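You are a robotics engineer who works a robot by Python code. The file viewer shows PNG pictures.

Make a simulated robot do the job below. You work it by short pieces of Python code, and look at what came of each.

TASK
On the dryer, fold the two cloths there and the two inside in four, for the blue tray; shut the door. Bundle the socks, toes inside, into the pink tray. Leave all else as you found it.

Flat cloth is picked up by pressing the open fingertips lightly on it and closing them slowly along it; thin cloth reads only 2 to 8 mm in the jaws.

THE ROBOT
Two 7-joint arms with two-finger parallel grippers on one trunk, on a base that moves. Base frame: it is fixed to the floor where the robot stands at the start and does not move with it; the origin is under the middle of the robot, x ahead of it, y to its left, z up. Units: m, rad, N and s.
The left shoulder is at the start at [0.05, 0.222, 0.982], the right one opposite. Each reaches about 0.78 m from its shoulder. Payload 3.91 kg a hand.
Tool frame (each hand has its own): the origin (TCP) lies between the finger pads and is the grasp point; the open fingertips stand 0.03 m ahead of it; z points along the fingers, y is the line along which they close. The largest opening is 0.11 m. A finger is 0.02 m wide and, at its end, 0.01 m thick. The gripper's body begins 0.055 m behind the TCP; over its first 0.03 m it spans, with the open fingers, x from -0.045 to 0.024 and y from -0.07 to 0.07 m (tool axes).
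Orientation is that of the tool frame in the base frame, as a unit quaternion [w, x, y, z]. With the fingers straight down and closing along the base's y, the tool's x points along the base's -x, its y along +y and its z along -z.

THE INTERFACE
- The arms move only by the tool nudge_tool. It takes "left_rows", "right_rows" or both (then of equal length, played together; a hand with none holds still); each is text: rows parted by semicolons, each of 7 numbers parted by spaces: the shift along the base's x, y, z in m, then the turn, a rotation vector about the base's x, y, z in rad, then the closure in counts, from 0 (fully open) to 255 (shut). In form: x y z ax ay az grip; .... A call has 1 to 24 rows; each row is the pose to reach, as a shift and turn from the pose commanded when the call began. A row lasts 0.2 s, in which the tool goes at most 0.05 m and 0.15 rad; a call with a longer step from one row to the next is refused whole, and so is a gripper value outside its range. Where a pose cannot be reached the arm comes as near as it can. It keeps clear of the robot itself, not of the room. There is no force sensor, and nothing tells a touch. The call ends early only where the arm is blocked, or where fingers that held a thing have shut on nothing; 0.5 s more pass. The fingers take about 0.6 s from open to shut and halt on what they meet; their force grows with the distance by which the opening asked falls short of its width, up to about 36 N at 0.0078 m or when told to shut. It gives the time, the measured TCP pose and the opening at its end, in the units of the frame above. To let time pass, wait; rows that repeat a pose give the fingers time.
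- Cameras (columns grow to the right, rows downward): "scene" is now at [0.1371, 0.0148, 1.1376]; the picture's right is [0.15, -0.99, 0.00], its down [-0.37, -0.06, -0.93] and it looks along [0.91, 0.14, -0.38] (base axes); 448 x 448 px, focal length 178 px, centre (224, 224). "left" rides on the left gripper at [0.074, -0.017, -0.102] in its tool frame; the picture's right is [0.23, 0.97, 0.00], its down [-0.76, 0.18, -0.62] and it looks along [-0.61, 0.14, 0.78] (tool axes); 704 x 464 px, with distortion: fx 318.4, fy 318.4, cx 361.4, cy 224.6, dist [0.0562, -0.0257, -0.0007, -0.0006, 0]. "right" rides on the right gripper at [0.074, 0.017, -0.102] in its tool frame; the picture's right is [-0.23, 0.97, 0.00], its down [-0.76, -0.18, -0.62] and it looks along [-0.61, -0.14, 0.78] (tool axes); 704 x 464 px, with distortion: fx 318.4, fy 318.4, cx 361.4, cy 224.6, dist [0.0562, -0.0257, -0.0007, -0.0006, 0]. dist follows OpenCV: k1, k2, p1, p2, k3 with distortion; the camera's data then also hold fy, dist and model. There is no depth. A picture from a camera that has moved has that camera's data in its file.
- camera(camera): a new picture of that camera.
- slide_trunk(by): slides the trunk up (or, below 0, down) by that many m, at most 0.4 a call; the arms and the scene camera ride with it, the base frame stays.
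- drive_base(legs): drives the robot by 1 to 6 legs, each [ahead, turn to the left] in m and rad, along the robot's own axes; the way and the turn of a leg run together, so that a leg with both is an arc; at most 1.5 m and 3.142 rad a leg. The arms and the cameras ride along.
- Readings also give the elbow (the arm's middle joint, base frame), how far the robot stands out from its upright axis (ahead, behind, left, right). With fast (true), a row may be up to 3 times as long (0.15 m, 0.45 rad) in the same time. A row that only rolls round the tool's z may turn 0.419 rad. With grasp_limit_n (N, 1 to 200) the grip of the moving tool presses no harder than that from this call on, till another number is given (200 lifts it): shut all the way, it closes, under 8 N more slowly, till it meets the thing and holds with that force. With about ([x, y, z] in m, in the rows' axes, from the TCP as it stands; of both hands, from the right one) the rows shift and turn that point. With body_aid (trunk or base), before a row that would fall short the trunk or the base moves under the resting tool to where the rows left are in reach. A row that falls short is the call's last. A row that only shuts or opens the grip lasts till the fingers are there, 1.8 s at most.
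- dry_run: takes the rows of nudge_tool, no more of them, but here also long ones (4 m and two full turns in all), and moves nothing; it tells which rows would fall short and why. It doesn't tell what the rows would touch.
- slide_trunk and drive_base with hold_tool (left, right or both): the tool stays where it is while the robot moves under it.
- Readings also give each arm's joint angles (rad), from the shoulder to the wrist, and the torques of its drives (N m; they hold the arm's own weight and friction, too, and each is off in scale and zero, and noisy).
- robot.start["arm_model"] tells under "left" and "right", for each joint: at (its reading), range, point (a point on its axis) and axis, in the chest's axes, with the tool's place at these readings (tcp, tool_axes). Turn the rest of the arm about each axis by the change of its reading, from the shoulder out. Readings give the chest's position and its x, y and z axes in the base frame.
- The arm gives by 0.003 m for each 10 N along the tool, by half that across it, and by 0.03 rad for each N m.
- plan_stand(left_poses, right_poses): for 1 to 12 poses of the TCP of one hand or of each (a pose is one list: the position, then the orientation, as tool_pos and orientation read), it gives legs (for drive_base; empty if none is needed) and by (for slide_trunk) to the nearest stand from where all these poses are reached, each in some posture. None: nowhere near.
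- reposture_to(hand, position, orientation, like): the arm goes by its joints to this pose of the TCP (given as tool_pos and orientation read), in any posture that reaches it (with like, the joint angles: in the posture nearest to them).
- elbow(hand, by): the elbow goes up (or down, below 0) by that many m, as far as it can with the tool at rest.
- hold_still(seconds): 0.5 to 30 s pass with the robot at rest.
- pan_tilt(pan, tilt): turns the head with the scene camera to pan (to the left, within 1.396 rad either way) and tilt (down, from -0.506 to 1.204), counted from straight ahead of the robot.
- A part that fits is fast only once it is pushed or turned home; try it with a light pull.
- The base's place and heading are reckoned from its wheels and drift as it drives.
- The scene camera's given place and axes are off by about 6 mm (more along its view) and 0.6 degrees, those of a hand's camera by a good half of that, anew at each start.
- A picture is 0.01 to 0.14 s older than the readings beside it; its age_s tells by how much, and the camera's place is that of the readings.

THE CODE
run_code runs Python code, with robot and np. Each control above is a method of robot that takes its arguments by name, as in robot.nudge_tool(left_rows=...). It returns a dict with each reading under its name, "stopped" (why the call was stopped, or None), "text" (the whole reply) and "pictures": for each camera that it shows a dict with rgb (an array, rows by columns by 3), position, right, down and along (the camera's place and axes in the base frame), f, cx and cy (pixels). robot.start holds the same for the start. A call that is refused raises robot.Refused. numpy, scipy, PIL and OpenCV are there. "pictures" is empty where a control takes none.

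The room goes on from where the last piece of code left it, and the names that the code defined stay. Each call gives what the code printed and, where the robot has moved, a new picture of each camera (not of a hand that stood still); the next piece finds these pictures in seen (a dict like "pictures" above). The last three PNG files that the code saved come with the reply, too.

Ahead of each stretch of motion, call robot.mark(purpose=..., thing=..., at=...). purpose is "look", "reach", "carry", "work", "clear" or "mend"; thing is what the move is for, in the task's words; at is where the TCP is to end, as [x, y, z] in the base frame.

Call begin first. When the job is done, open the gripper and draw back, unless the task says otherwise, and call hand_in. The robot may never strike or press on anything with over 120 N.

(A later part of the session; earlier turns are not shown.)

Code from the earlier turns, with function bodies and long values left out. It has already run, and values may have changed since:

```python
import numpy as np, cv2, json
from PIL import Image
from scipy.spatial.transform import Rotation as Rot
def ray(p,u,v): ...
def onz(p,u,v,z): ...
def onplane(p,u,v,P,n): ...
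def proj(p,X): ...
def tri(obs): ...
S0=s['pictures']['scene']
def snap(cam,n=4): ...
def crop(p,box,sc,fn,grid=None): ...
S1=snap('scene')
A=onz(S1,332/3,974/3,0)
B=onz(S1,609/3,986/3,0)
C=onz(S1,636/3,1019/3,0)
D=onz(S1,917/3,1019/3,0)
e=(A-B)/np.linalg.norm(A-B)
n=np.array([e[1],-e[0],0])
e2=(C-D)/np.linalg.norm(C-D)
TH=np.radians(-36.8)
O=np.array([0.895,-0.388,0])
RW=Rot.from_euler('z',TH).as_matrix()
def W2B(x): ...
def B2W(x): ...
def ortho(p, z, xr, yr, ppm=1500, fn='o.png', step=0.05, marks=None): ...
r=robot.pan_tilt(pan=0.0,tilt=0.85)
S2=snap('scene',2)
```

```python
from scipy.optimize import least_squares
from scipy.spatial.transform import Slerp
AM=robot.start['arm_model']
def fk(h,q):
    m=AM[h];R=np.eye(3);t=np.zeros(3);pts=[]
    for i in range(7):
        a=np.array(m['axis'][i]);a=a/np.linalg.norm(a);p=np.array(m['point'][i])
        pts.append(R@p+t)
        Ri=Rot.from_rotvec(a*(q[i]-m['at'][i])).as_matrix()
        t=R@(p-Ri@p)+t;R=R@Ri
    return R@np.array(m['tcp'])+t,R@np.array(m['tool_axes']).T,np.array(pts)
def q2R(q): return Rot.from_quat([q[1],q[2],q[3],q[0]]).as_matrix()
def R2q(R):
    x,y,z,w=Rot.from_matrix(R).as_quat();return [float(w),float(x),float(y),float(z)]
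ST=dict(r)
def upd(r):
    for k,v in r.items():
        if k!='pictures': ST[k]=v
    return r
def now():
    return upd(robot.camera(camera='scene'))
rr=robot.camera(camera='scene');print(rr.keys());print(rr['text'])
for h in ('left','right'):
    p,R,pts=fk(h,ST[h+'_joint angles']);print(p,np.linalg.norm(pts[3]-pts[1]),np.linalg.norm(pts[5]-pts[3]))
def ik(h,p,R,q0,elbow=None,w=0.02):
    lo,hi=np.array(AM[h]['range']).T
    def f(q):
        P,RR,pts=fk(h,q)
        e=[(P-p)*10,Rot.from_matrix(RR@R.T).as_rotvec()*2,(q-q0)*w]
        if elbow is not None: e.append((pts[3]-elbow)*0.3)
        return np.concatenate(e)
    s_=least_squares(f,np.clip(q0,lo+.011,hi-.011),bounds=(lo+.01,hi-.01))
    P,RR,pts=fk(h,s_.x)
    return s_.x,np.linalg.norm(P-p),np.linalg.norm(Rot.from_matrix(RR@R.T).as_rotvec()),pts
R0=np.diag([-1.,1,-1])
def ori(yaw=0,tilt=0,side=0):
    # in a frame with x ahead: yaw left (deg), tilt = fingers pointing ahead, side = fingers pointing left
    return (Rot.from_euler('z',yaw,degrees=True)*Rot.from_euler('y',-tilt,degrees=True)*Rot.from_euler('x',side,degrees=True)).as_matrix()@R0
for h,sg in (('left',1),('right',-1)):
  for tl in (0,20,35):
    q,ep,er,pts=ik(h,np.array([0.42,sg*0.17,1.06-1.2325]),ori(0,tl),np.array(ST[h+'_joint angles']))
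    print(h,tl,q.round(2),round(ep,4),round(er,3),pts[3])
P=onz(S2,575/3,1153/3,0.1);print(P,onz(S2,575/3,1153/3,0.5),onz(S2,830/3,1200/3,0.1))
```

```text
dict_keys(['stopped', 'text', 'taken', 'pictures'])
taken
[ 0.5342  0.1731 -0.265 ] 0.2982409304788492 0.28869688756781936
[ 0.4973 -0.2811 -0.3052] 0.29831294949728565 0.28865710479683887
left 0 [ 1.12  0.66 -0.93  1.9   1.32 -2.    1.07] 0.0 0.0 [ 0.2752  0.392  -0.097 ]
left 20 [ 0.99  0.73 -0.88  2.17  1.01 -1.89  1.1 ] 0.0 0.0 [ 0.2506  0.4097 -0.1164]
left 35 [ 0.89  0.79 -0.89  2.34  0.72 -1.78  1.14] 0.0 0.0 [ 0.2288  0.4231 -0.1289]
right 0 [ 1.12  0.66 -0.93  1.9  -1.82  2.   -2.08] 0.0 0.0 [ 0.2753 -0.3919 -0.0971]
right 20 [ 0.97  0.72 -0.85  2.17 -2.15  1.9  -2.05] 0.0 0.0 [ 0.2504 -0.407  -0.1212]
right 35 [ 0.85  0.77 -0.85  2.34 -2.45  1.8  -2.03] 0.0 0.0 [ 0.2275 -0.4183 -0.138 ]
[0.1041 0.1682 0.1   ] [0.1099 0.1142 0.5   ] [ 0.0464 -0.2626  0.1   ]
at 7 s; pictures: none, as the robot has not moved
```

```python
for nm,o in dict(cabBL=[(S0,673/3,441/3),(S1,118/3,541/3),(S2,560/3,225/3)],cabBR=[(S0,804/3,442/3),(S1,305/3,490/3),(S2,714/3,192/3)],
  knob=[(S0,709/3,386/3),(S1,146/3,465/3),(S2,594/3,140/3)],
  timBR=[(S0,620/3,496/3),(S1,53/3,625/3),(S2,505/3,305/3)],timBL=[(S0,530/3,501/3),(S2,412/3,333/3)],timTL=[(S0,522/3,404/3),(S2,371/3,199/3)],
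  hT=[(S0,900/3,730/3),(S1,501/3,778/3),(S2,796/3,558/3)],hB=[(S0,884/3,815/3),(S1,512/3,846/3),(S2,779/3,627/3)],
  doorTR=[(S0,928/3,711/3),(S1,519/3,758/3),(S2,818/3,541/3)],doorTL=[(S0,706/3,641/3),(S1,272/3,750/3),(S2,625/3,467/3)],doorBR=[(S0,892/3,914/3),(S1,546/3,907/3),(S2,786/3,688/3)],
  topR=[(S0,1043/3,632/3),(S1,577/3,682/3),(S2,912/3,485/3)],topL=[(S0,672/3,562/3),(S1,189/3,672/3),(S2,580/3,375/3)],
  ).items():
    X,er=tri(o);print(nm,B2W(X),np.round(er,4))

CMD={}
def meas(h): return np.array(ST[h+'_tool_pos'],float),q2R(ST[h+'_orientation'])
def sync():
    for h in ('left','right'): CMD[h]=meas(h)
GR={'left':0,'right':0}
sync()
def w2c(w): return float(np.clip(255*(1-w/0.11),0,255))
def path(h,wps,v=0.04,wv=0.12,start=None,smooth=True):
    """wps: list of (pos,R,grip[,v]) in base frame -> dense rows"""
    p,R=CMD[h] if start is None else start[:2]; g=GR[h] if start is None else start[2]
    rows=[]
    for w in wps:
        P=p if w[0] is None else np.array(w[0],float);RR=R if w[1] is None else w[1];G=g if w[2] is None else w[2]
        vv=w[3] if len(w)>3 else v
        rv=Rot.from_matrix(RR@R.T).as_rotvec()
        n_=max(1,int(np.ceil(np.linalg.norm(P-p)/vv-1e-6)),int(np.ceil(np.linalg.norm(rv)/wv)))
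        if len(w)>4: n_=max(n_,w[4])
        for i in range(1,n_+1):
            t=i/n_;rows.append((p+(P-p)*t,Rot.from_rotvec(rv*t).as_matrix()@R,g+(G-g)*t))
        p,R,g=P,RR,G
    return rows
def fmt(h,rows):
    p,R=CMD[h]
    return '; '.join(' '.join('%.5f'%x for x in np.concatenate([P-p,Rot.from_matrix(RR@R.T).as_rotvec()]))+' %d'%int(round(g)) for P,RR,g in rows)
def stretch(h,rows,N):
    if len(rows)==N: return rows
    allr=[(CMD[h][0],CMD[h][1],GR[h])]+rows;out=[]
    for i in range(1,N+1):
        t=i*len(rows)/N;k=min(int(t),len(rows)-1);f=t-k;a,b=allr[k],allr[k+1]
        out.append((a[0]+(b[0]-a[0])*f,Rot.from_rotvec(Rot.from_matrix(b[1]@a[1].T).as_rotvec()*f).as_matrix()@a[1],a[2]+(b[2]-a[2])*f))
    return out
def rep():
    for h in ('left','right'):
        p,R=meas(h)
        print(h,'W',B2W(p),'err(mm)',((p-CMD[h][0])@RW*1000).round(1),'rot',np.degrees(Rot.from_matrix(R@CMD[h][1].T).as_rotvec()).round(1),'w',ST[h+'_width'],'elb',B2W(ST[h+'_elbow']).round(3),'\n   q',ST[h+'_joint angles'],'tau',ST[h+'_joint torques'])
LAST={}
def play(left=None,right=None,quiet=False,**kw):
    d={h:x for h,x in (('left',left),('right',right)) if x}
    N=max(len(x) for x in d.values());d={h:stretch(h,x,N) for h,x in d.items()}
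    nch=int(np.ceil(N/24));L=int(np.ceil(N/nch))
    for i in range(0,N,L):
        r=upd(robot.nudge_tool(**{h+'_rows':fmt(h,x[i:i+L]) for h,x in d.items()},**kw))
        LAST.update(r['pictures'])
        for h,x in d.items():
            CMD[h]=x[i:i+L][-1][:2];GR[h]=x[i:i+L][-1][2]
        if r['stopped']:
            print('STOPPED',r['stopped']);print(r['text']);rep()
            for h in d: CMD[h]=meas(h)
            raise RuntimeError('stopped')
    if not quiet: rep()
    return r
def dry(left=None,right=None):
    d={h:x for h,x in (('left',left),('right',right)) if x}
    N=max(len(x) for x in d.values());d={h:stretch(h,x,N) for h,x in d.items()}
    idx=np.unique(np.linspace(0,N-1,min(N,24)).round().astype(int))
    r=robot.dry_run(**{h+'_rows':fmt(h,[x[i] for i in idx]) for h,x in d.items()});print(r['text']);return r
L=path('left',[([0.42,0.20,1.05],ori(0,20),0)]);Rr=path('right',[([0.42,-0.20,1.07],ori(0,20),0)])
dry(L,Rr)
```

```text
cabBL [-0.0316  0.6987  1.161 ] [0.0017 0.0024 0.0029]
cabBR [0.3779 0.6623 1.166 ] [0.0063 0.0073 0.0037]
knob [0.0408 0.6715 1.2618] [0.0024 0.0017 0.0019]
timBR [-0.1265  0.76    1.0575] [0.0044 0.0008 0.0044]
timBL [-0.3192  0.7733  1.0572] [0.0012 0.0012]
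timTL [-0.3031  0.796   1.2174] [0.0014 0.0014]
hT [-0.047   0.1571  0.7227] [0.0019 0.0027 0.0031]
hB [-0.0839  0.1457  0.5806] [0.0026 0.0014 0.0016]
doorTR [-0.035   0.1242  0.7644] [0.0015 0.0049 0.0062]
doorTL [-0.0405  0.5867  0.7683] [0.0012 0.0037 0.004 ]
doorBR [-0.0403  0.1152  0.3547] [0.0032 0.0038 0.0054]
topR [-0.0214  0.005   0.9169] [0.0007 0.0021 0.0018]
topL [-0.0006  0.7274  0.9106] [0.0024 0.0029 0.0022]
every row is in reach
at 7 s; pictures: scene
```

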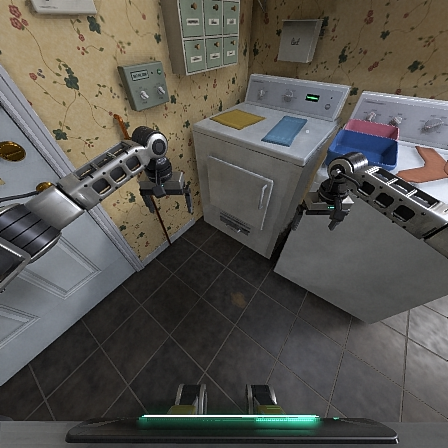

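```python
robot.mark(purpose="reach",thing="blue cloth on the dryer",at=W2B([0.19,-0.02,1.07]).tolist())
play(L,Rr)
r=upd(robot.drive_base(legs=[[0.505,0.0],[0.335,-0.643]]));print(r['text']);sync()
print(B2W([*ST['robot x, y, heading'][:2],0]),np.degrees(ST['robot x, y, heading'][2]-TH))
S3=snap('scene')
Image.fromarray(S3['rgb']).resize((1344,1344),Image.LANCZOS).save('a.png')
ortho(S3,0.912,(-0.1,0.65),(-0.4,0.8),1200,'b.png',0.1)
```

```text
left W [-0.7334  0.1856  1.0503] err(mm) [-0.8 -0.7  0.3] rot [ 0.1 -0.4 -0.1] w 0.1099 elb [-1.029  0.259  1.121] 
   q [0.946, 0.85, -0.857, 2.192, 1.019, -1.806, 1.045] tau [10.44, 1.54, 4.61, 1.15, -0.38, -0.07, -0.08]
right W [-0.4937 -0.1343  1.07  ] err(mm) [-0.8 -0.3  0. ] rot [-0.3 -0.  -0.3] w 0.1099 elb [-0.498 -0.438  1.144] 
   q [1.066, 0.873, -0.923, 2.185, -2.035, 1.805, -2.056] tau [6.71, 1.96, 4.35, 1.59, -0.18, -0.25, 0.09]
clock: 18.6
left_tool_pos: [1.1837, -0.0489, 1.05]
left_orientation: [0.169, 0.215, 0.961, -0.037]
left_width: 0.1099
left_joint angles: [0.949, 0.846, -0.857, 2.182, 1.026, -1.808, 1.04]
left_joint torques: [10.4, 1.67, 5.4, 1.42, -0.4, 0.09, -0.12]
left_elbow: [1.109, 0.246, 1.121]
right_tool_pos: [1.0146, -0.411, 1.0697]
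right_orientation: [0.168, 0.215, 0.961, -0.039]
right_width: 0.1099
right_joint angles: [1.066, 0.871, -0.922, 2.18, -2.033, 1.803, -2.061]
right_joint torques: [6.69, 2.51, 4.47, 1.77, -0.24, -0.19, 0.13]
right_elbow: [0.745, -0.549, 1.144]
trunk travel left (down, up): [-0.474, 0.008]
robot x, y, heading: [0.7197, -0.0493, -0.436]
stands out: [0.44, 0.29, 0.51, 0.51]
chest position: [0.7186, -0.0519, 1.2321]
chest axes: [[0.9061, -0.4231, -0.0001], [0.4231, 0.9061, 0.0001], [0.0001, -0.0001, 1.0]]
head pan, tilt: [0.0, 0.852]
stopped in leg 2: the robot was blocked; the commanded pose is now the measured one
[-0.3433  0.1662  0.    ] 11.819040132296108
at 19 s; pictures: scene, right, left, a.png, b.png
```

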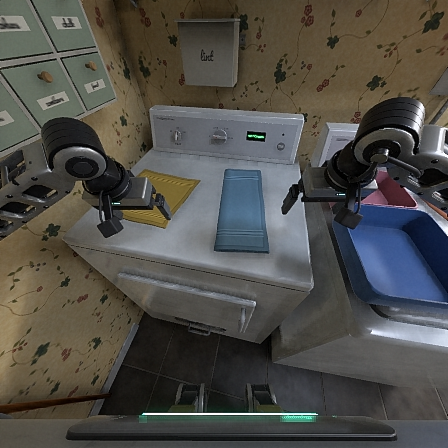

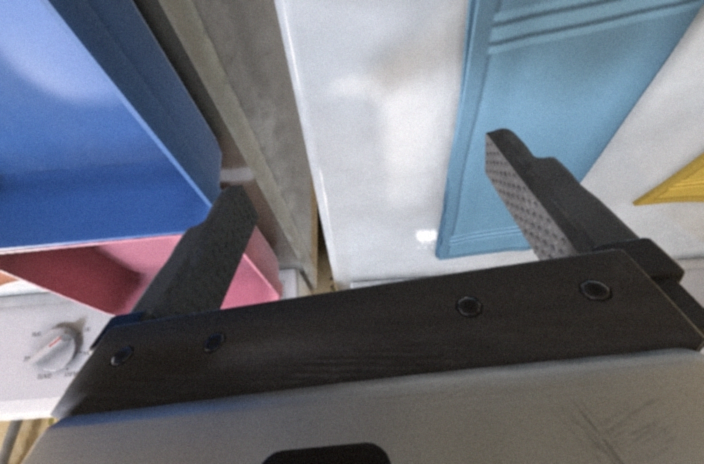

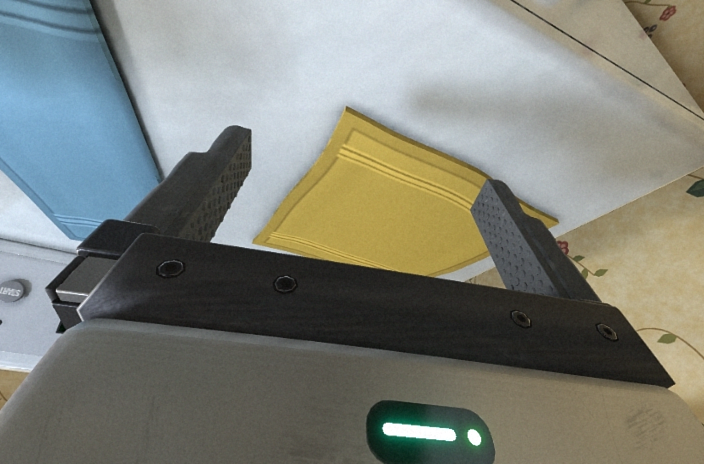

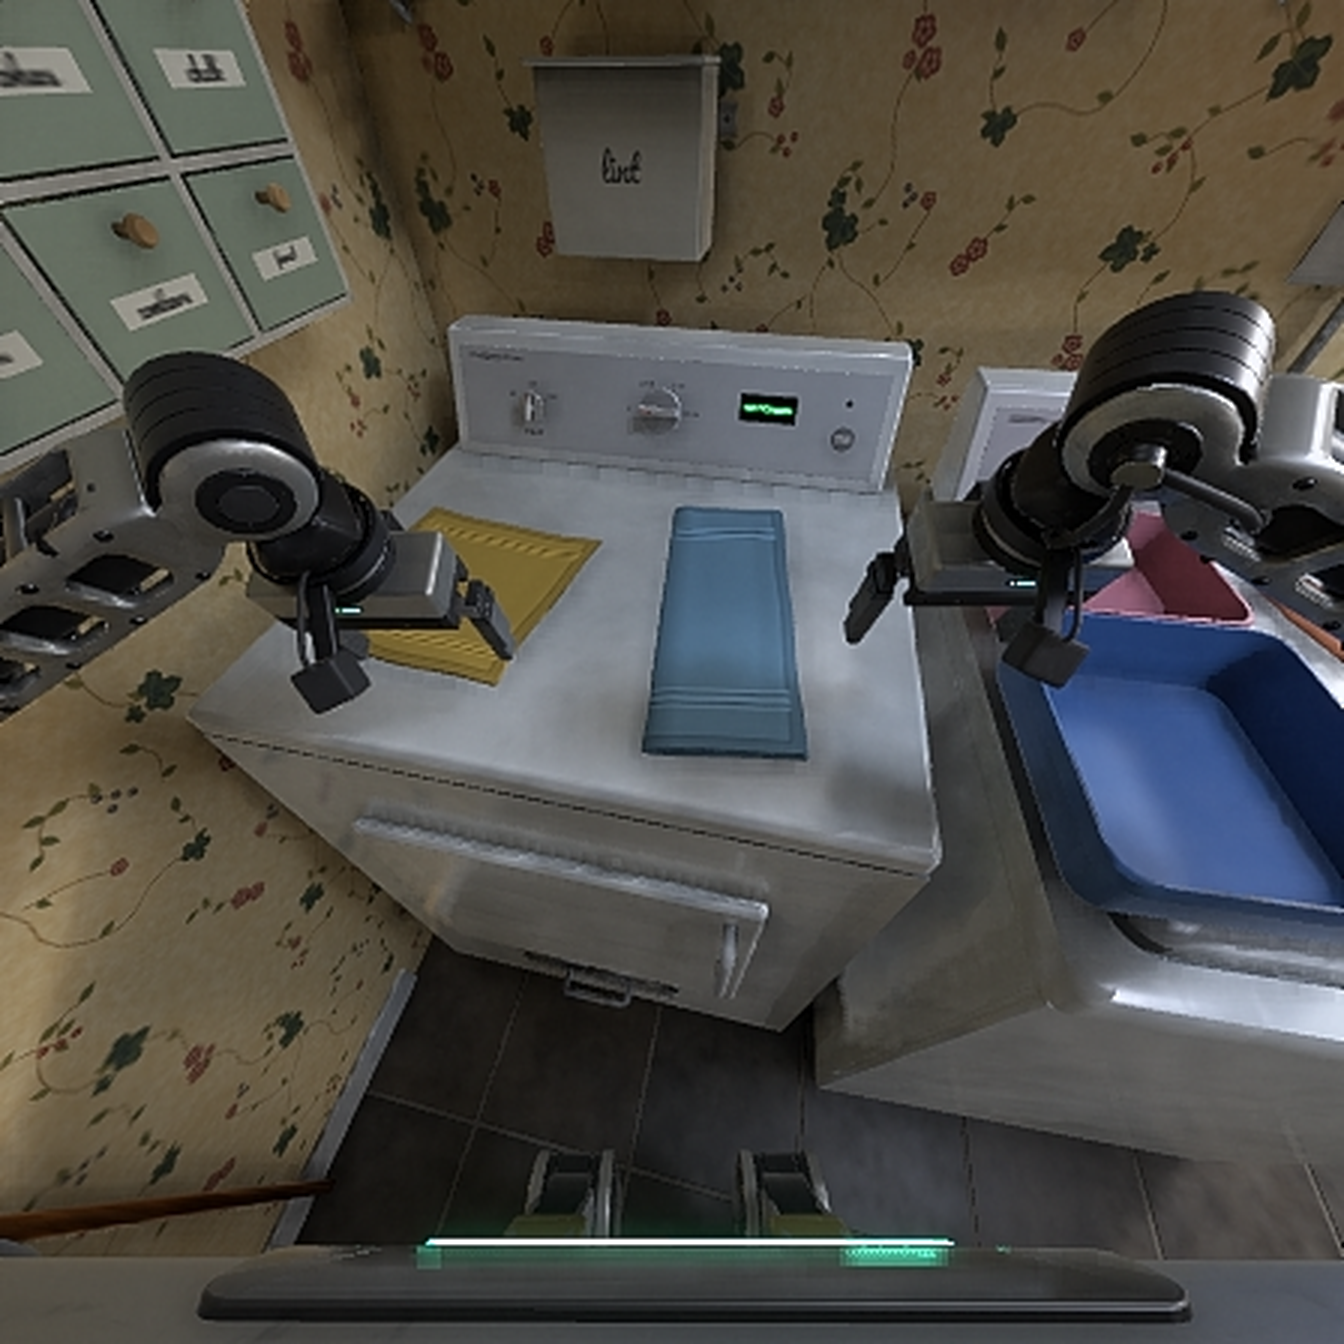

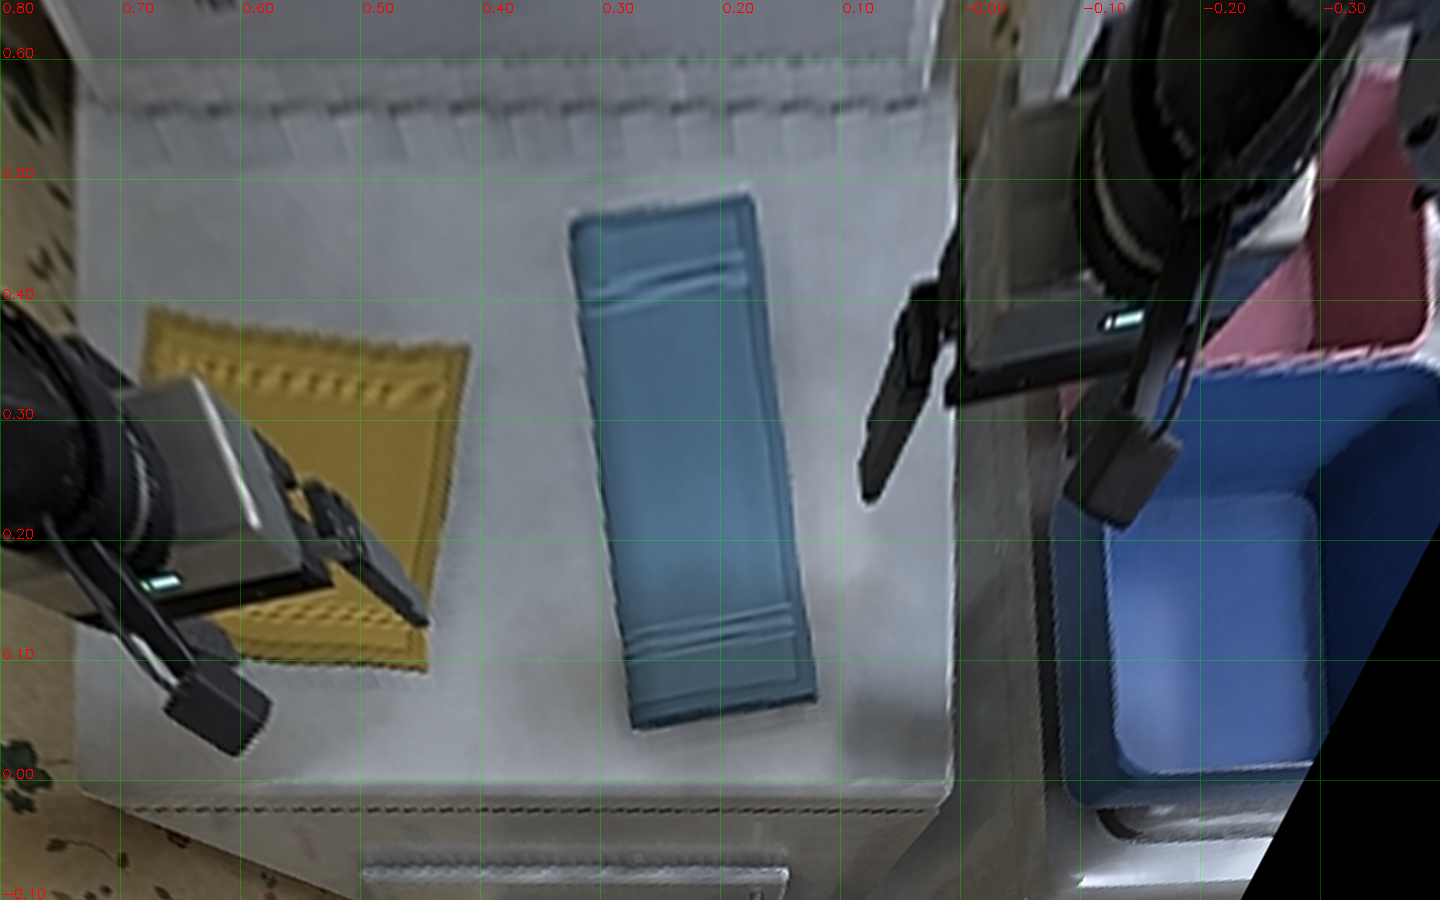

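```python
PL=snap('left');PR=snap('right')
crop(S3,(200,160,285,260),13,'a.png');crop(PR,(400,0,704,280),4,'b.png');crop(PL,(0,0,260,260),4.5,'c.png')
print(B2W(ST['left_elbow']),B2W(ST['right_elbow']))
```

```text
[-0.2084  0.6359  1.121 ] [-0.0237 -0.2188  1.144 ]
at 19 s; pictures: a.png, b.png, c.png
```

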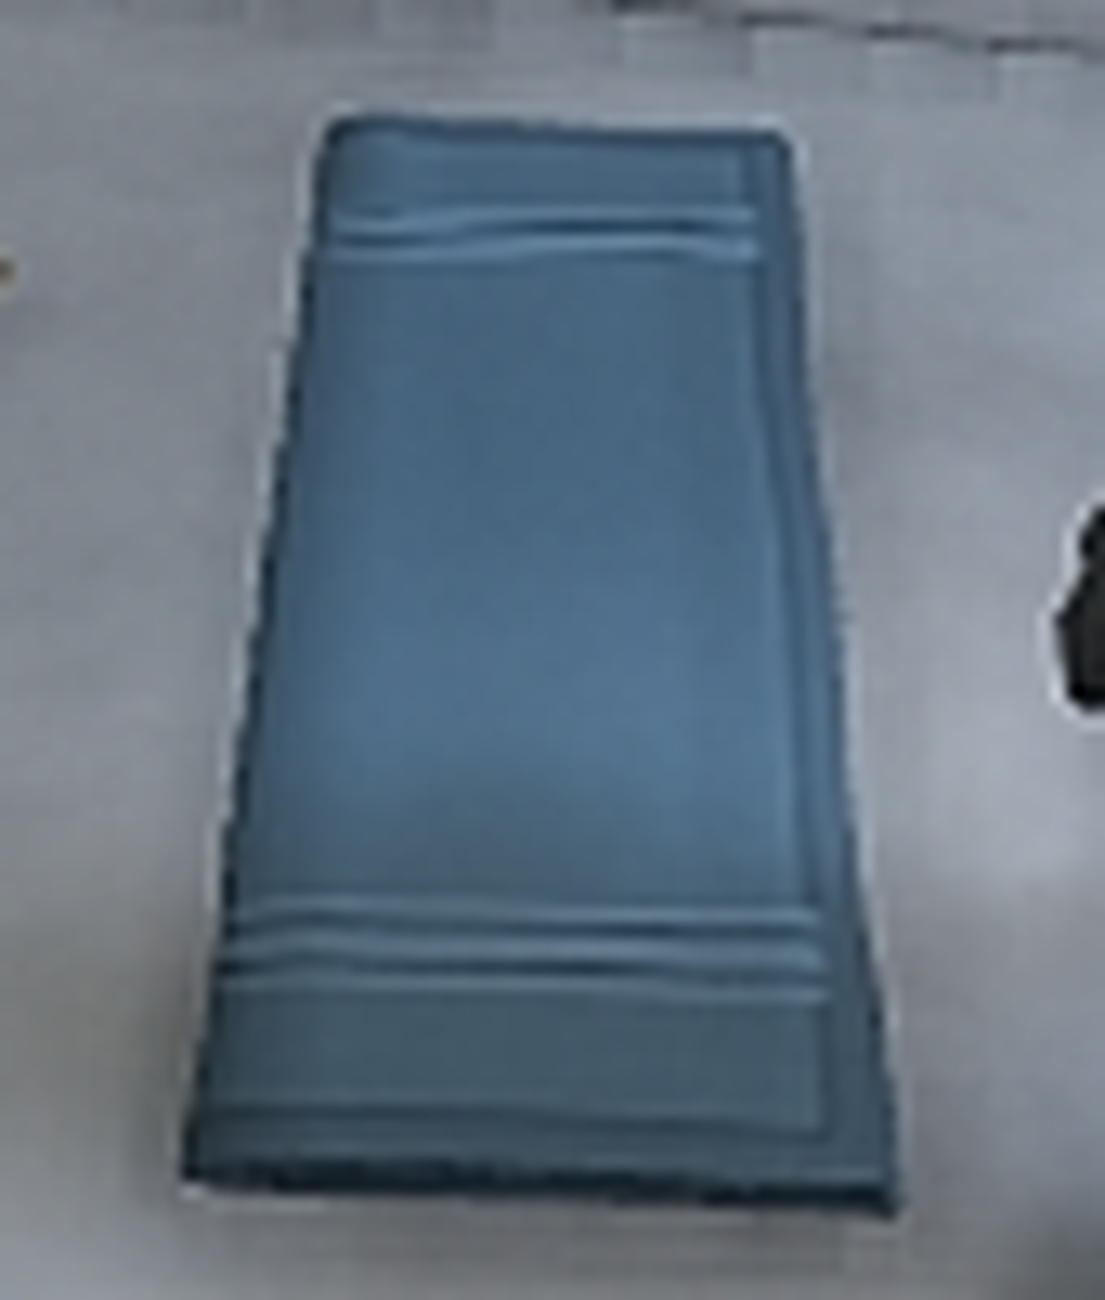

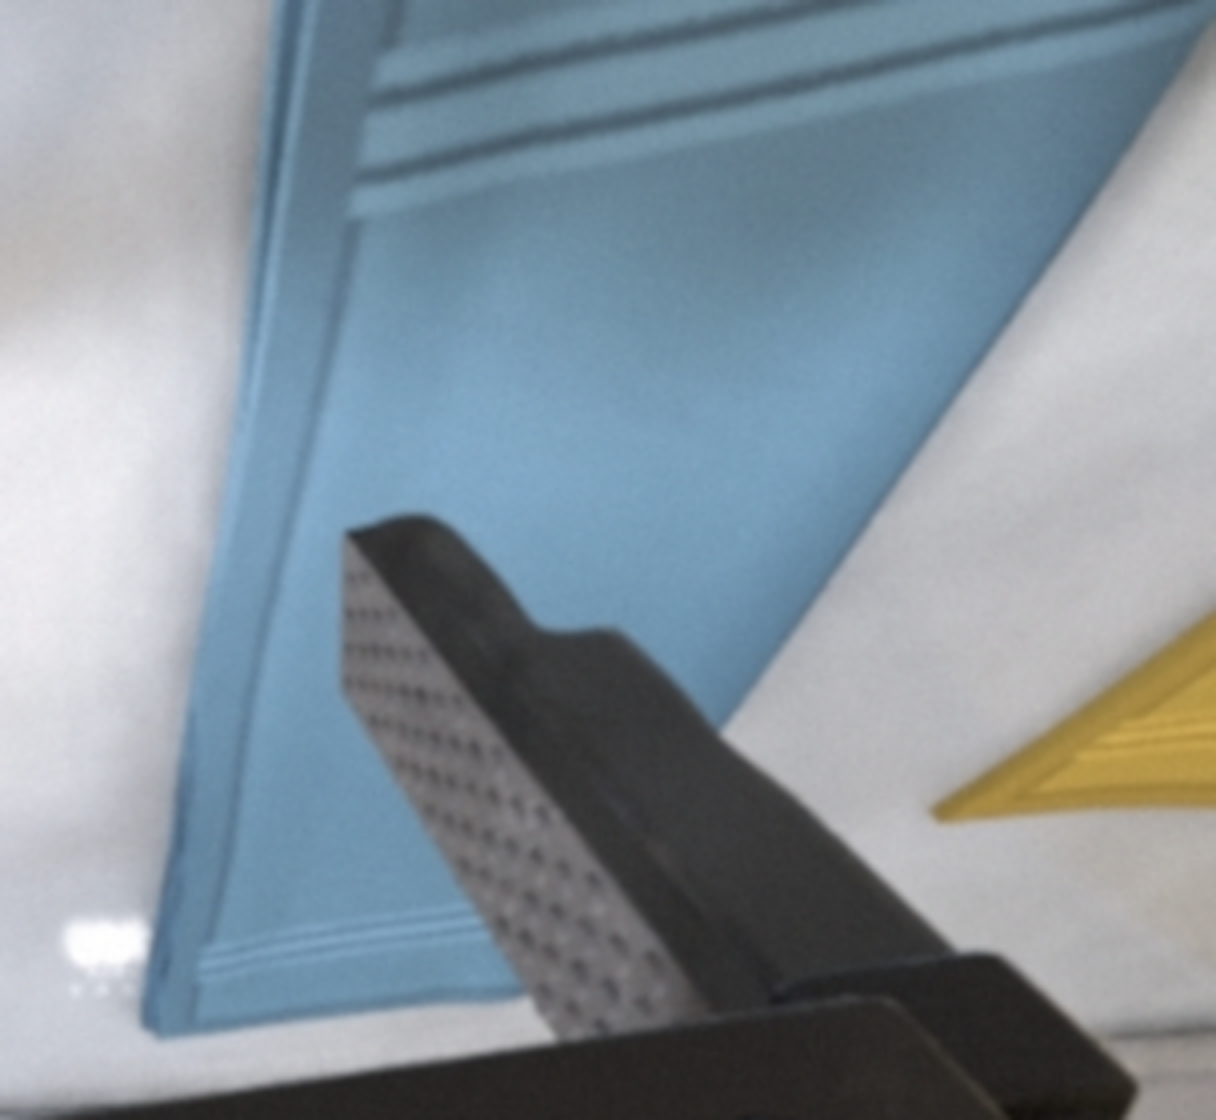

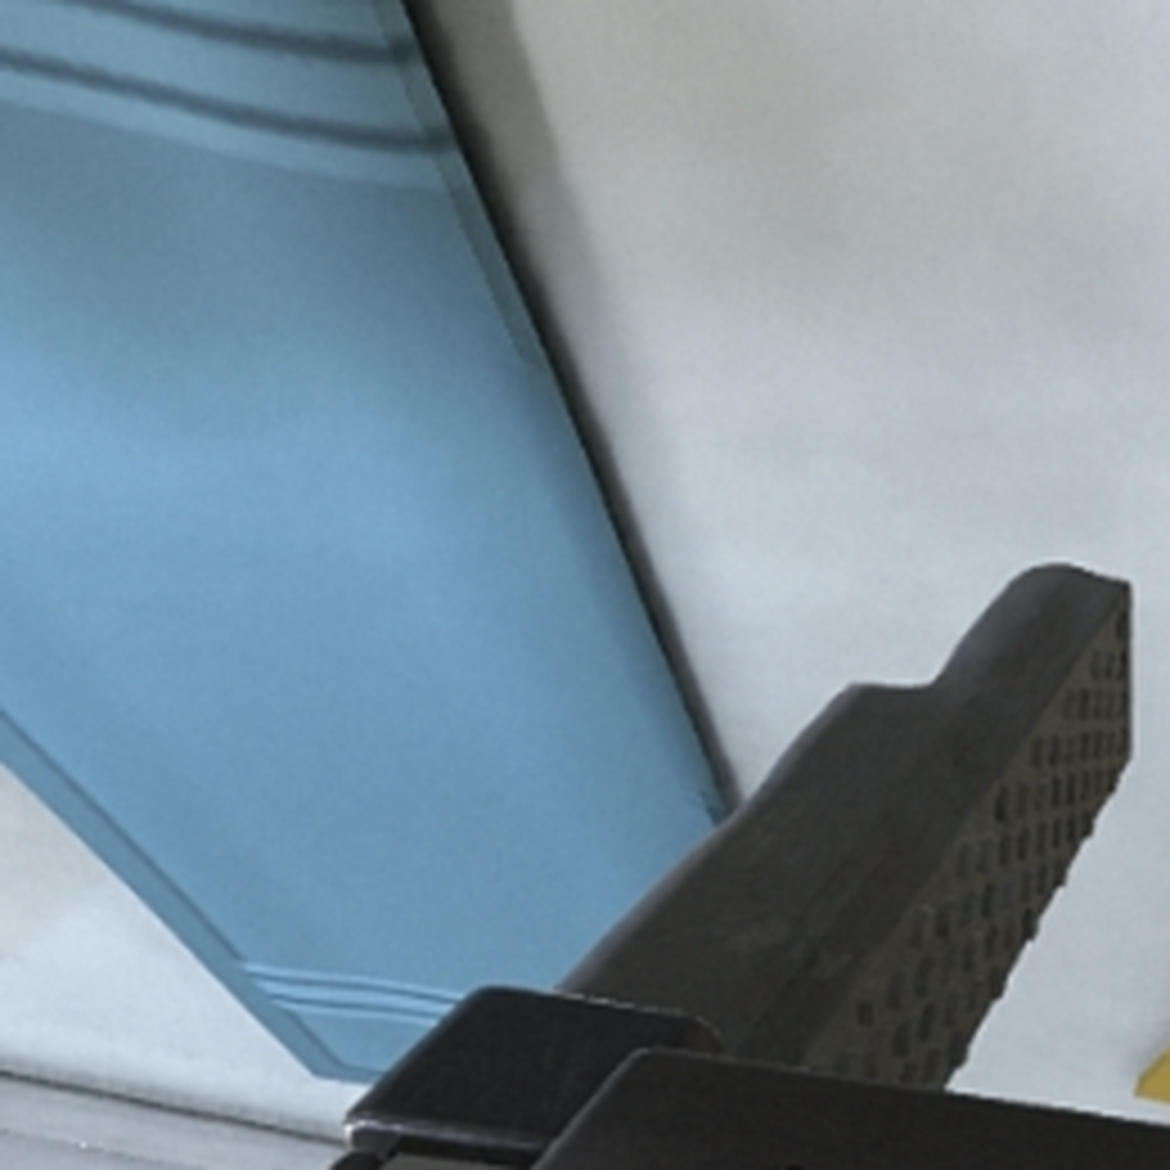

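```python
def chest():
    return np.array(ST['chest position']),np.array(ST['chest axes']).T
def toC(p,R=None,ch=None):
    c,Rc=chest() if ch is None else ch
    return (Rc.T@(np.array(p)-c)),(None if R is None else Rc.T@R)
def chestW(n_,e_,hd,z=1.2325): return W2B([n_,e_,z]),Rot.from_euler('z',TH+np.radians(hd)).as_matrix()
def oW(yaw=0,tilt=0,side=0): return RW@ori(yaw,tilt,side)
print(np.array(ST['chest axes']), toC(ST['left_tool_pos'])[0], fk('left',ST['left_joint angles'])[0])
c,Rc=chest()
if np.linalg.norm(toC(ST['left_tool_pos'])[0]-fk('left',ST['left_joint angles'])[0])>0.02:
    def chest(): return np.array(ST['chest position']),np.array(ST['chest axes'])
    print('transposed',toC(ST['left_tool_pos'])[0])
for nm,o in dict(blueFR=[(PR,400+148/4,1030/4),(PL,318/4.5,1075/4.5),(S3,200+790/13,160+130/13)],
   yelFR=[(PR,400+936/4,818/4),(PL,252,241.5),(S3,601/3,540/3)],yelNR=[(PL,346.5,106),(S3,499/3,685/3)]).items():
    X,er=tri(o);print(nm,B2W(X),np.round(er,4))
    if len(o)==3: print('  hands only',B2W(tri(o[:2])[0]),tri(o[:2])[1])
q0=np.array(ST['left_joint angles'])
for P,tl in (([0.42,0.2,1.05],20),([0.45,0.2,1.0],20),([0.47,0.22,1.01],25)):
    q,ep,er,pts=ik('left',np.array(P)-[0,0,1.2325],ori(0,tl),q0,elbow=np.array([0.2,0.25,-0.25]),w=0.005)
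    print(P,q.round(2),round(ep,4),round(er,3),pts[3]+[0,0,1.2325])
```

```text
[[ 0.9061 -0.4231 -0.0001]
 [ 0.4231  0.9061  0.0001]
 [ 0.0001 -0.0001  1.    ]] [ 0.4202  0.1995 -0.1821] [ 0.42    0.1996 -0.1819]
blueFR [0.471  0.1785 0.9238] [0.0035 0.0031 0.006 ]
  hands only [0.4701 0.1819 0.9241] [0.0009936530628205347, 0.0009936530628204448]
yelFR [0.3502 0.4101 0.9213] [0.003  0.0034 0.0041]
  hands only [0.3501 0.4125 0.9211] [0.0023310261237640645, 0.002331026123764116]
yelNR [0.1051 0.4517 0.8926] [0.0013 0.0013]
[0.42, 0.2, 1.05] [ 0.73  0.67 -0.58  2.18  0.86 -2.    0.89] 0.0002 0.001 [0.223  0.3991 1.066 ]
[0.45, 0.2, 1.0] [ 0.51  0.42 -0.38  2.04  0.49 -2.    0.56] 0.0001 0.001 [0.2011 0.3354 1.0016]
[0.47, 0.22, 1.01] [ 0.45  0.22 -0.15  2.03  0.24 -2.    0.26] 0.0001 0.001 [0.1945 0.2842 0.9791]
at 19 s; pictures: none, as the robot has not moved
```

```python
c,Rc=chest()
robot.mark(purpose="mend",thing="left elbow, clear of the wall cabinet",at=(c+Rc@np.array([0.47,0.22,1.01-1.2325])).tolist())
play(left=path('left',[(c+Rc@np.array([0.47,0.22,1.01-1.2325]),Rc@ori(0,25),0)],v=0.03))
r=upd(robot.elbow(hand='left',by=1.025-ST['left_elbow'][2]));print(r['stopped'],ST['stands out']);rep()
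```

```text
left W [0.0716 0.4753 1.0093] err(mm) [-1.   0.6 -0.3] rot [ 0.2  0.2 -0.2] w 0.1099 elb [-0.222  0.637  1.11 ] 
   q [0.873, 0.864, -0.894, 2.026, 0.871, -1.588, 0.906] tau [10.02, 3.11, 5.71, 1.14, -0.54, 0.21, -0.14]
right W [0.1089 0.054  1.0703] err(mm) [-0.6  0.8  0.6] rot [-0.  -0.1  0.1] w 0.1099 elb [-0.023 -0.218  1.144] 
   q [1.068, 0.871, -0.922, 2.18, -2.032, 1.805, -2.059] tau [6.94, 2.13, 4.48, 1.77, -0.28, -0.23, 0.14]
None [0.49, 0.29, 0.44, 0.51]
left W [0.0716 0.4757 1.0098] err(mm) [-1.   1.   0.2] rot [ 0.1  0.2 -0.2] w 0.1099 elb [-0.221  0.571  1.026] 
   q [0.562, 0.562, -0.431, 2.026, 0.592, -1.852, 0.611] tau [10.09, 2.66, 3.51, 3.89, -0.33, 0.04, -0.08]
right W [0.1092 0.054  1.0702] err(mm) [-0.3  0.8  0.5] rot [-0.  -0.1  0.1] w 0.1099 elb [-0.024 -0.219  1.145] 
   q [1.066, 0.871, -0.923, 2.182, -2.033, 1.803, -2.059] tau [6.52, 2.82, 4.43, 1.83, -0.26, -0.26, 0.13]
at 21 s; pictures: scene, left
```

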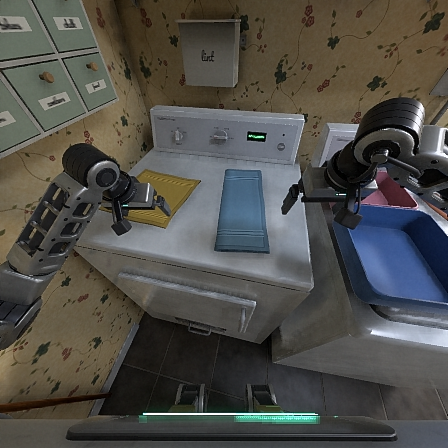

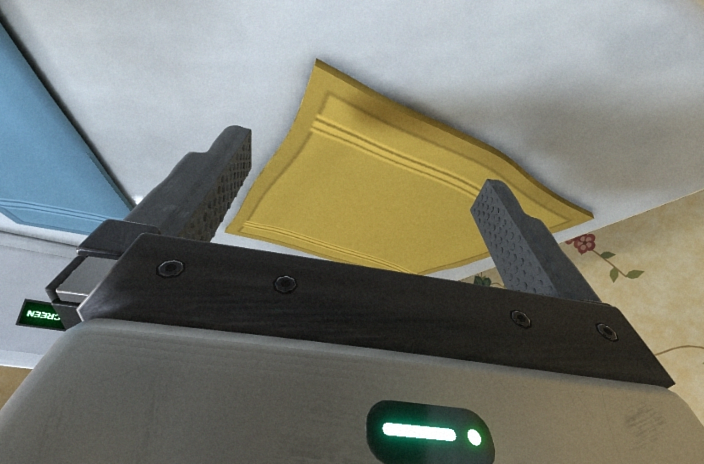

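```python
PL2=snap('left',2)
print(B2W(tri([(PL,346.5,106),(PL2,316.5,59)])[0]),B2W(tri([(PL,252,241.5),(PL2,224.5,231.5)])[0]),B2W(tri([(PL,558.5,220),(PL2,593.5,216.5)])[0]))
robot.mark(purpose="reach",thing="blue cloth on the dryer",at=W2B([0.207,0.074,1.07]).tolist())
r=upd(robot.drive_base(legs=[[0.10,0.0]]));print(r['stopped']);sync()
def where(): print('base',B2W([*ST['robot x, y, heading'][:2],0]),np.degrees(ST['robot x, y, heading'][2]-TH),'chest z',ST['chest position'][2])
where()
S4=snap('scene')
Image.fromarray(S4['rgb']).resize((1344,1344),Image.LANCZOS).save('a.png')
ortho(S4,0.918,(-0.1,0.6),(-0.35,0.75),1300,'b.png',0.05)
```

```text
[0.0824 0.4459 0.921 ] [0.334  0.4124 0.9266] [0.113  0.6988 0.9212]
stopped in leg 1: the robot was blocked; the commanded pose is now the measured one
base [-0.344   0.1663  0.    ] 11.819040132296108 chest z 1.2327
at 25 s; pictures: scene, a.png, b.png
```

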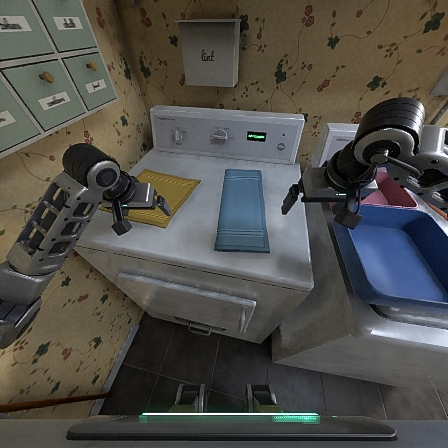

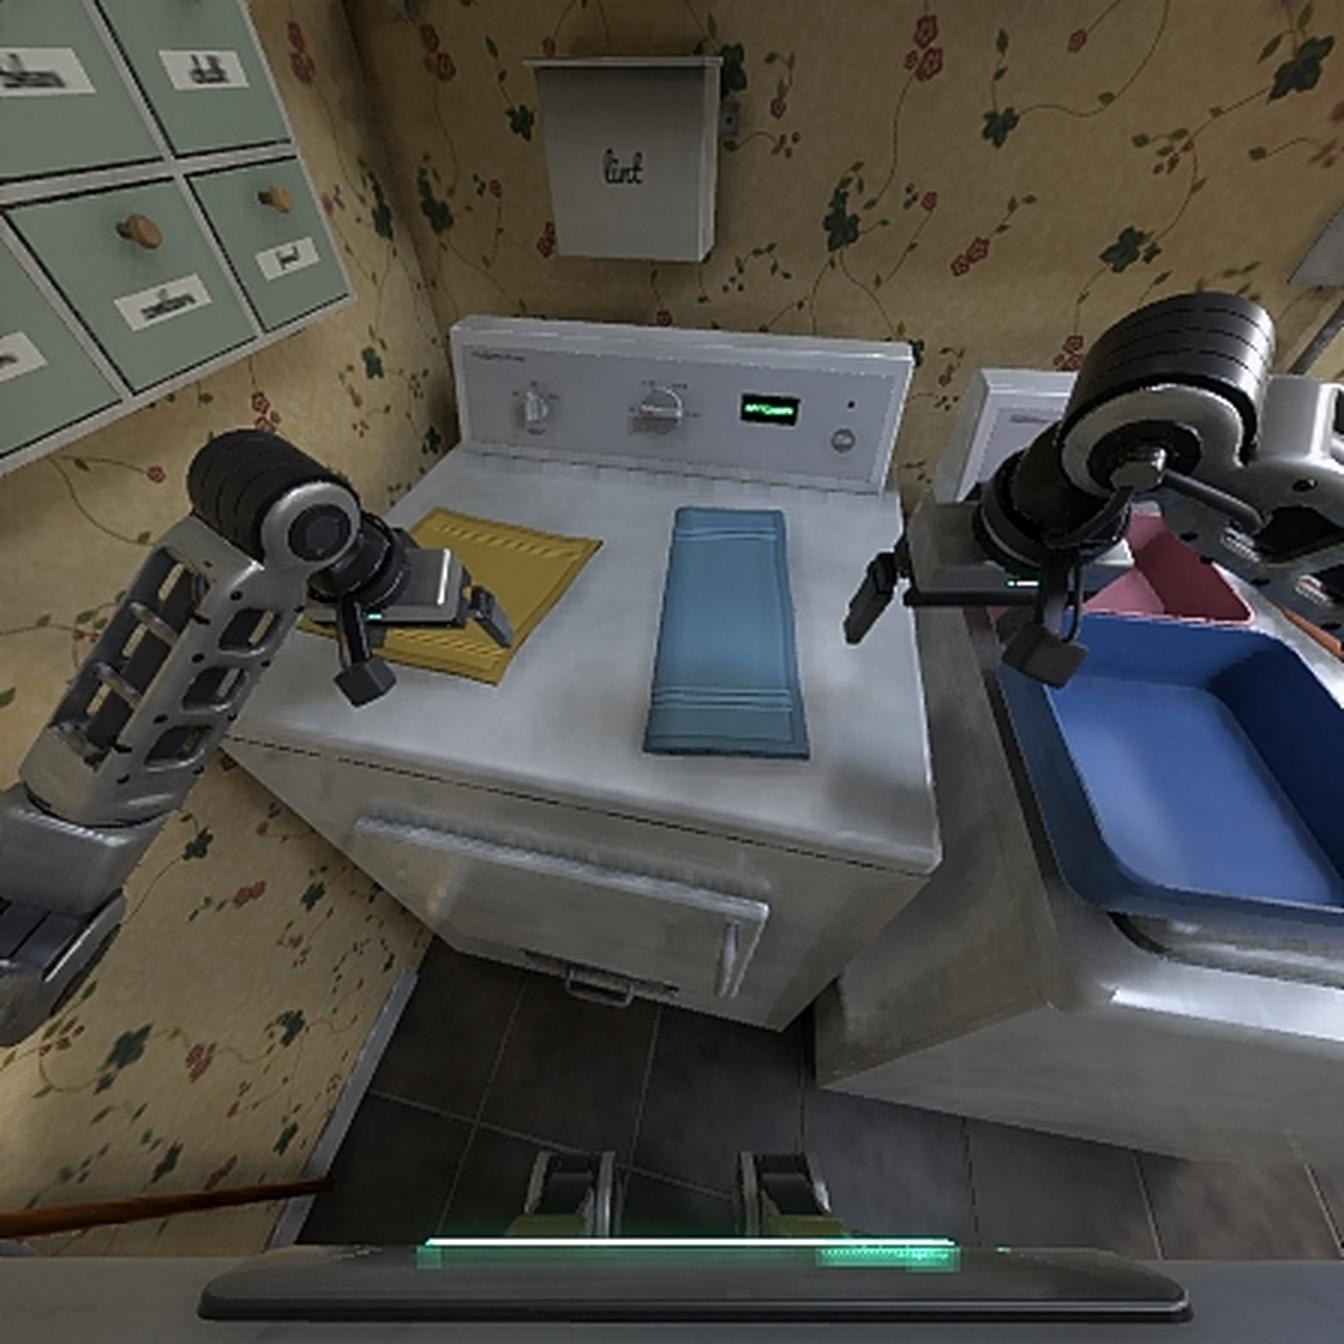

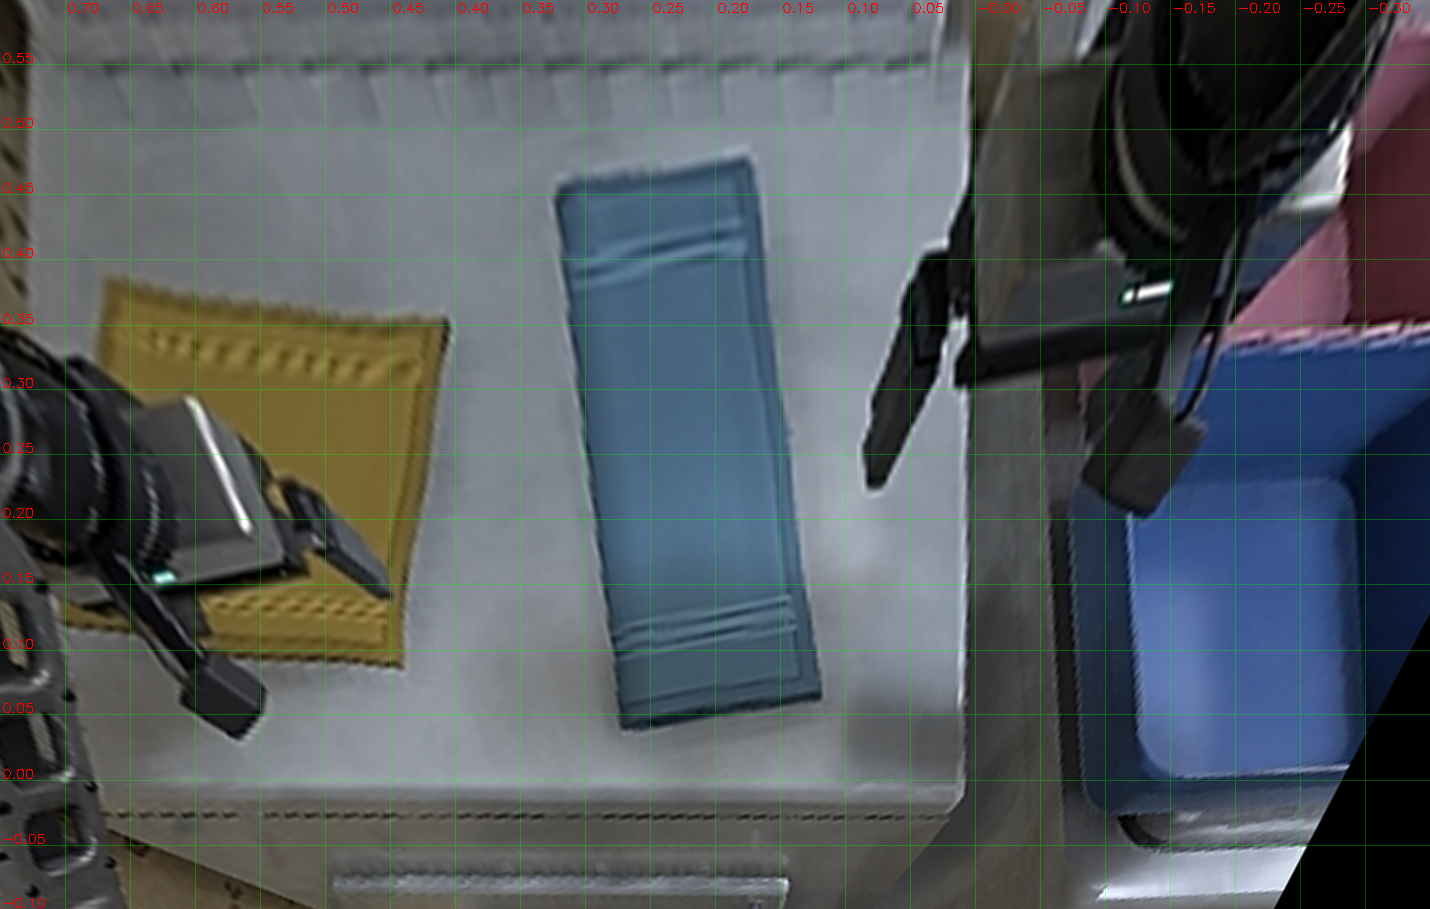

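```python
ZT=0.914
def tipW(n_,e_,z,R): return W2B([n_,e_,z])-0.03*R[:,2]   # TCP for a fingertip place
def chk(h,rows,q0=None,every=1,ch=None):
    q=np.array(ST[h+'_joint angles'] if q0 is None else q0);c,Rc=chest() if ch is None else ch
    for i,(P,R,g) in enumerate(rows):
        q,ep,er,pts=ik(h,*toC(P,R,(c,Rc)),q,w=0.01)
        if i%every==0 or i==len(rows)-1 or ep>0.001: print(i,B2W(P).round(3),q.round(2),'err %.4f %.3f'%(ep,er),'elb',B2W(c+Rc@pts[3]).round(2))
    return q
Rg=oW(7.5-90,0,4)
ax=np.array([np.cos(np.radians(7.5)),np.sin(np.radians(7.5))])
g=np.array([0.046,0.2025])+0.025*ax
pre=path('right',[(tipW(*g,0.975,Rg),Rg,w2c(0.06))])
rest=path('right',[(tipW(*g,0.916,Rg),Rg,w2c(0.06)),(tipW(*(g-0.16*ax),0.94,Rg),Rg,255),(tipW(*(g+0.0*ax),1.05,Rg),Rg,255),(tipW(*(g+0.19*ax),0.94,Rg),Rg,255)],start=pre[-1])
chk('right',pre+rest,every=3);dry(right=pre+rest)
robot.mark(purpose="reach",thing="blue cloth, near end",at=tipW(*g,0.916,Rg).tolist())
play(right=pre)
PR2=snap('right');ortho(PR2,0.92,(-0.05,0.3),(0.0,0.35),3000,'a.png',0.025)
```

```text
0 [0.106 0.065 1.065] [ 1.06  0.82 -0.94  2.16 -2.06  1.84 -1.92] err 0.0000 0.000 elb [-0.02 -0.21  1.14]
3 [0.097 0.097 1.051] [ 1.04  0.66 -0.96  2.1  -2.11  1.95 -1.52] err 0.0000 0.000 elb [-0.   -0.16  1.12]
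6 [0.089 0.13  1.038] [ 1.04  0.53 -1.    2.02 -2.13  2.   -1.12] err 0.0000 0.000 elb [ 0.01 -0.13  1.11]
9 [0.08  0.162 1.024] [ 1.04  0.42 -1.03  1.93 -2.12  2.   -0.74] err 0.0000 0.000 elb [ 0.01 -0.1   1.1 ]
12 [0.072 0.195 1.01 ] [ 1.    0.31 -1.02  1.83 -2.15  2.   -0.39] err 0.0000 0.000 elb [ 0.01 -0.07  1.09]
15 [0.069 0.205 0.946] [ 0.89  0.3  -1.08  1.76 -2.26  1.86 -0.32] err 0.0000 0.000 elb [-0.01 -0.07  1.06]
18 [-0.026  0.193  0.96 ] [ 0.81  0.32 -1.15  2.1  -2.25  2.   -0.04] err 0.0000 0.000 elb [-0.02 -0.08  1.04]
21 [-0.058  0.189  0.992] [ 0.96  0.33 -1.24  2.22 -2.07  2.    0.18] err 0.0000 0.000 elb [ 0.   -0.07  1.07]
24 [0.037 0.201 1.058] [ 1.18  0.32 -1.1   1.93 -1.9   2.   -0.06] err 0.0000 0.000 elb [ 0.03 -0.06  1.13]
27 [0.132 0.214 1.043] [ 1.25  0.29 -1.14  1.54 -1.97  1.86 -0.38] err 0.0000 0.000 elb [ 0.04 -0.05  1.15]
30 [0.226 0.226 0.988] [ 1.29  0.12 -1.2   0.97 -2.05  1.63 -0.73] err 0.0000 0.000 elb [ 0.04 -0.    1.16]
31 [0.257 0.23  0.97 ] [ 1.32  0.   -1.2   0.65 -2.06  1.53 -0.9 ] err 0.0000 0.000 elb [0.03 0.03 1.17]
every row is in reach
left W [0.0713 0.4752 1.0102] err(mm) [-0.3 -0.3  0.2] rot [ 0.   0.1 -0. ] w 0.1099 elb [-0.221  0.571  1.026] 
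   q [0.565, 0.564, -0.436, 2.026, 0.592, -1.852, 0.614] tau [9.61, 2.34, 3.87, 3.64, -0.39, 0.27, -0.18]
right W [0.0685 0.2055 1.0046] err(mm) [-0.2 -0.  -0.3] rot [ 0.1  0.1 -0.2] w 0.0599 elb [ 0.034 -0.08   1.144] 
   q [1.234, 0.38, -1.307, 1.803, -1.915, 1.756, -0.154] tau [8.12, 0.31, 4.94, 2.88, -0.12, -0.14, 0.16]
at 28 s; pictures: scene, right, a.png
```

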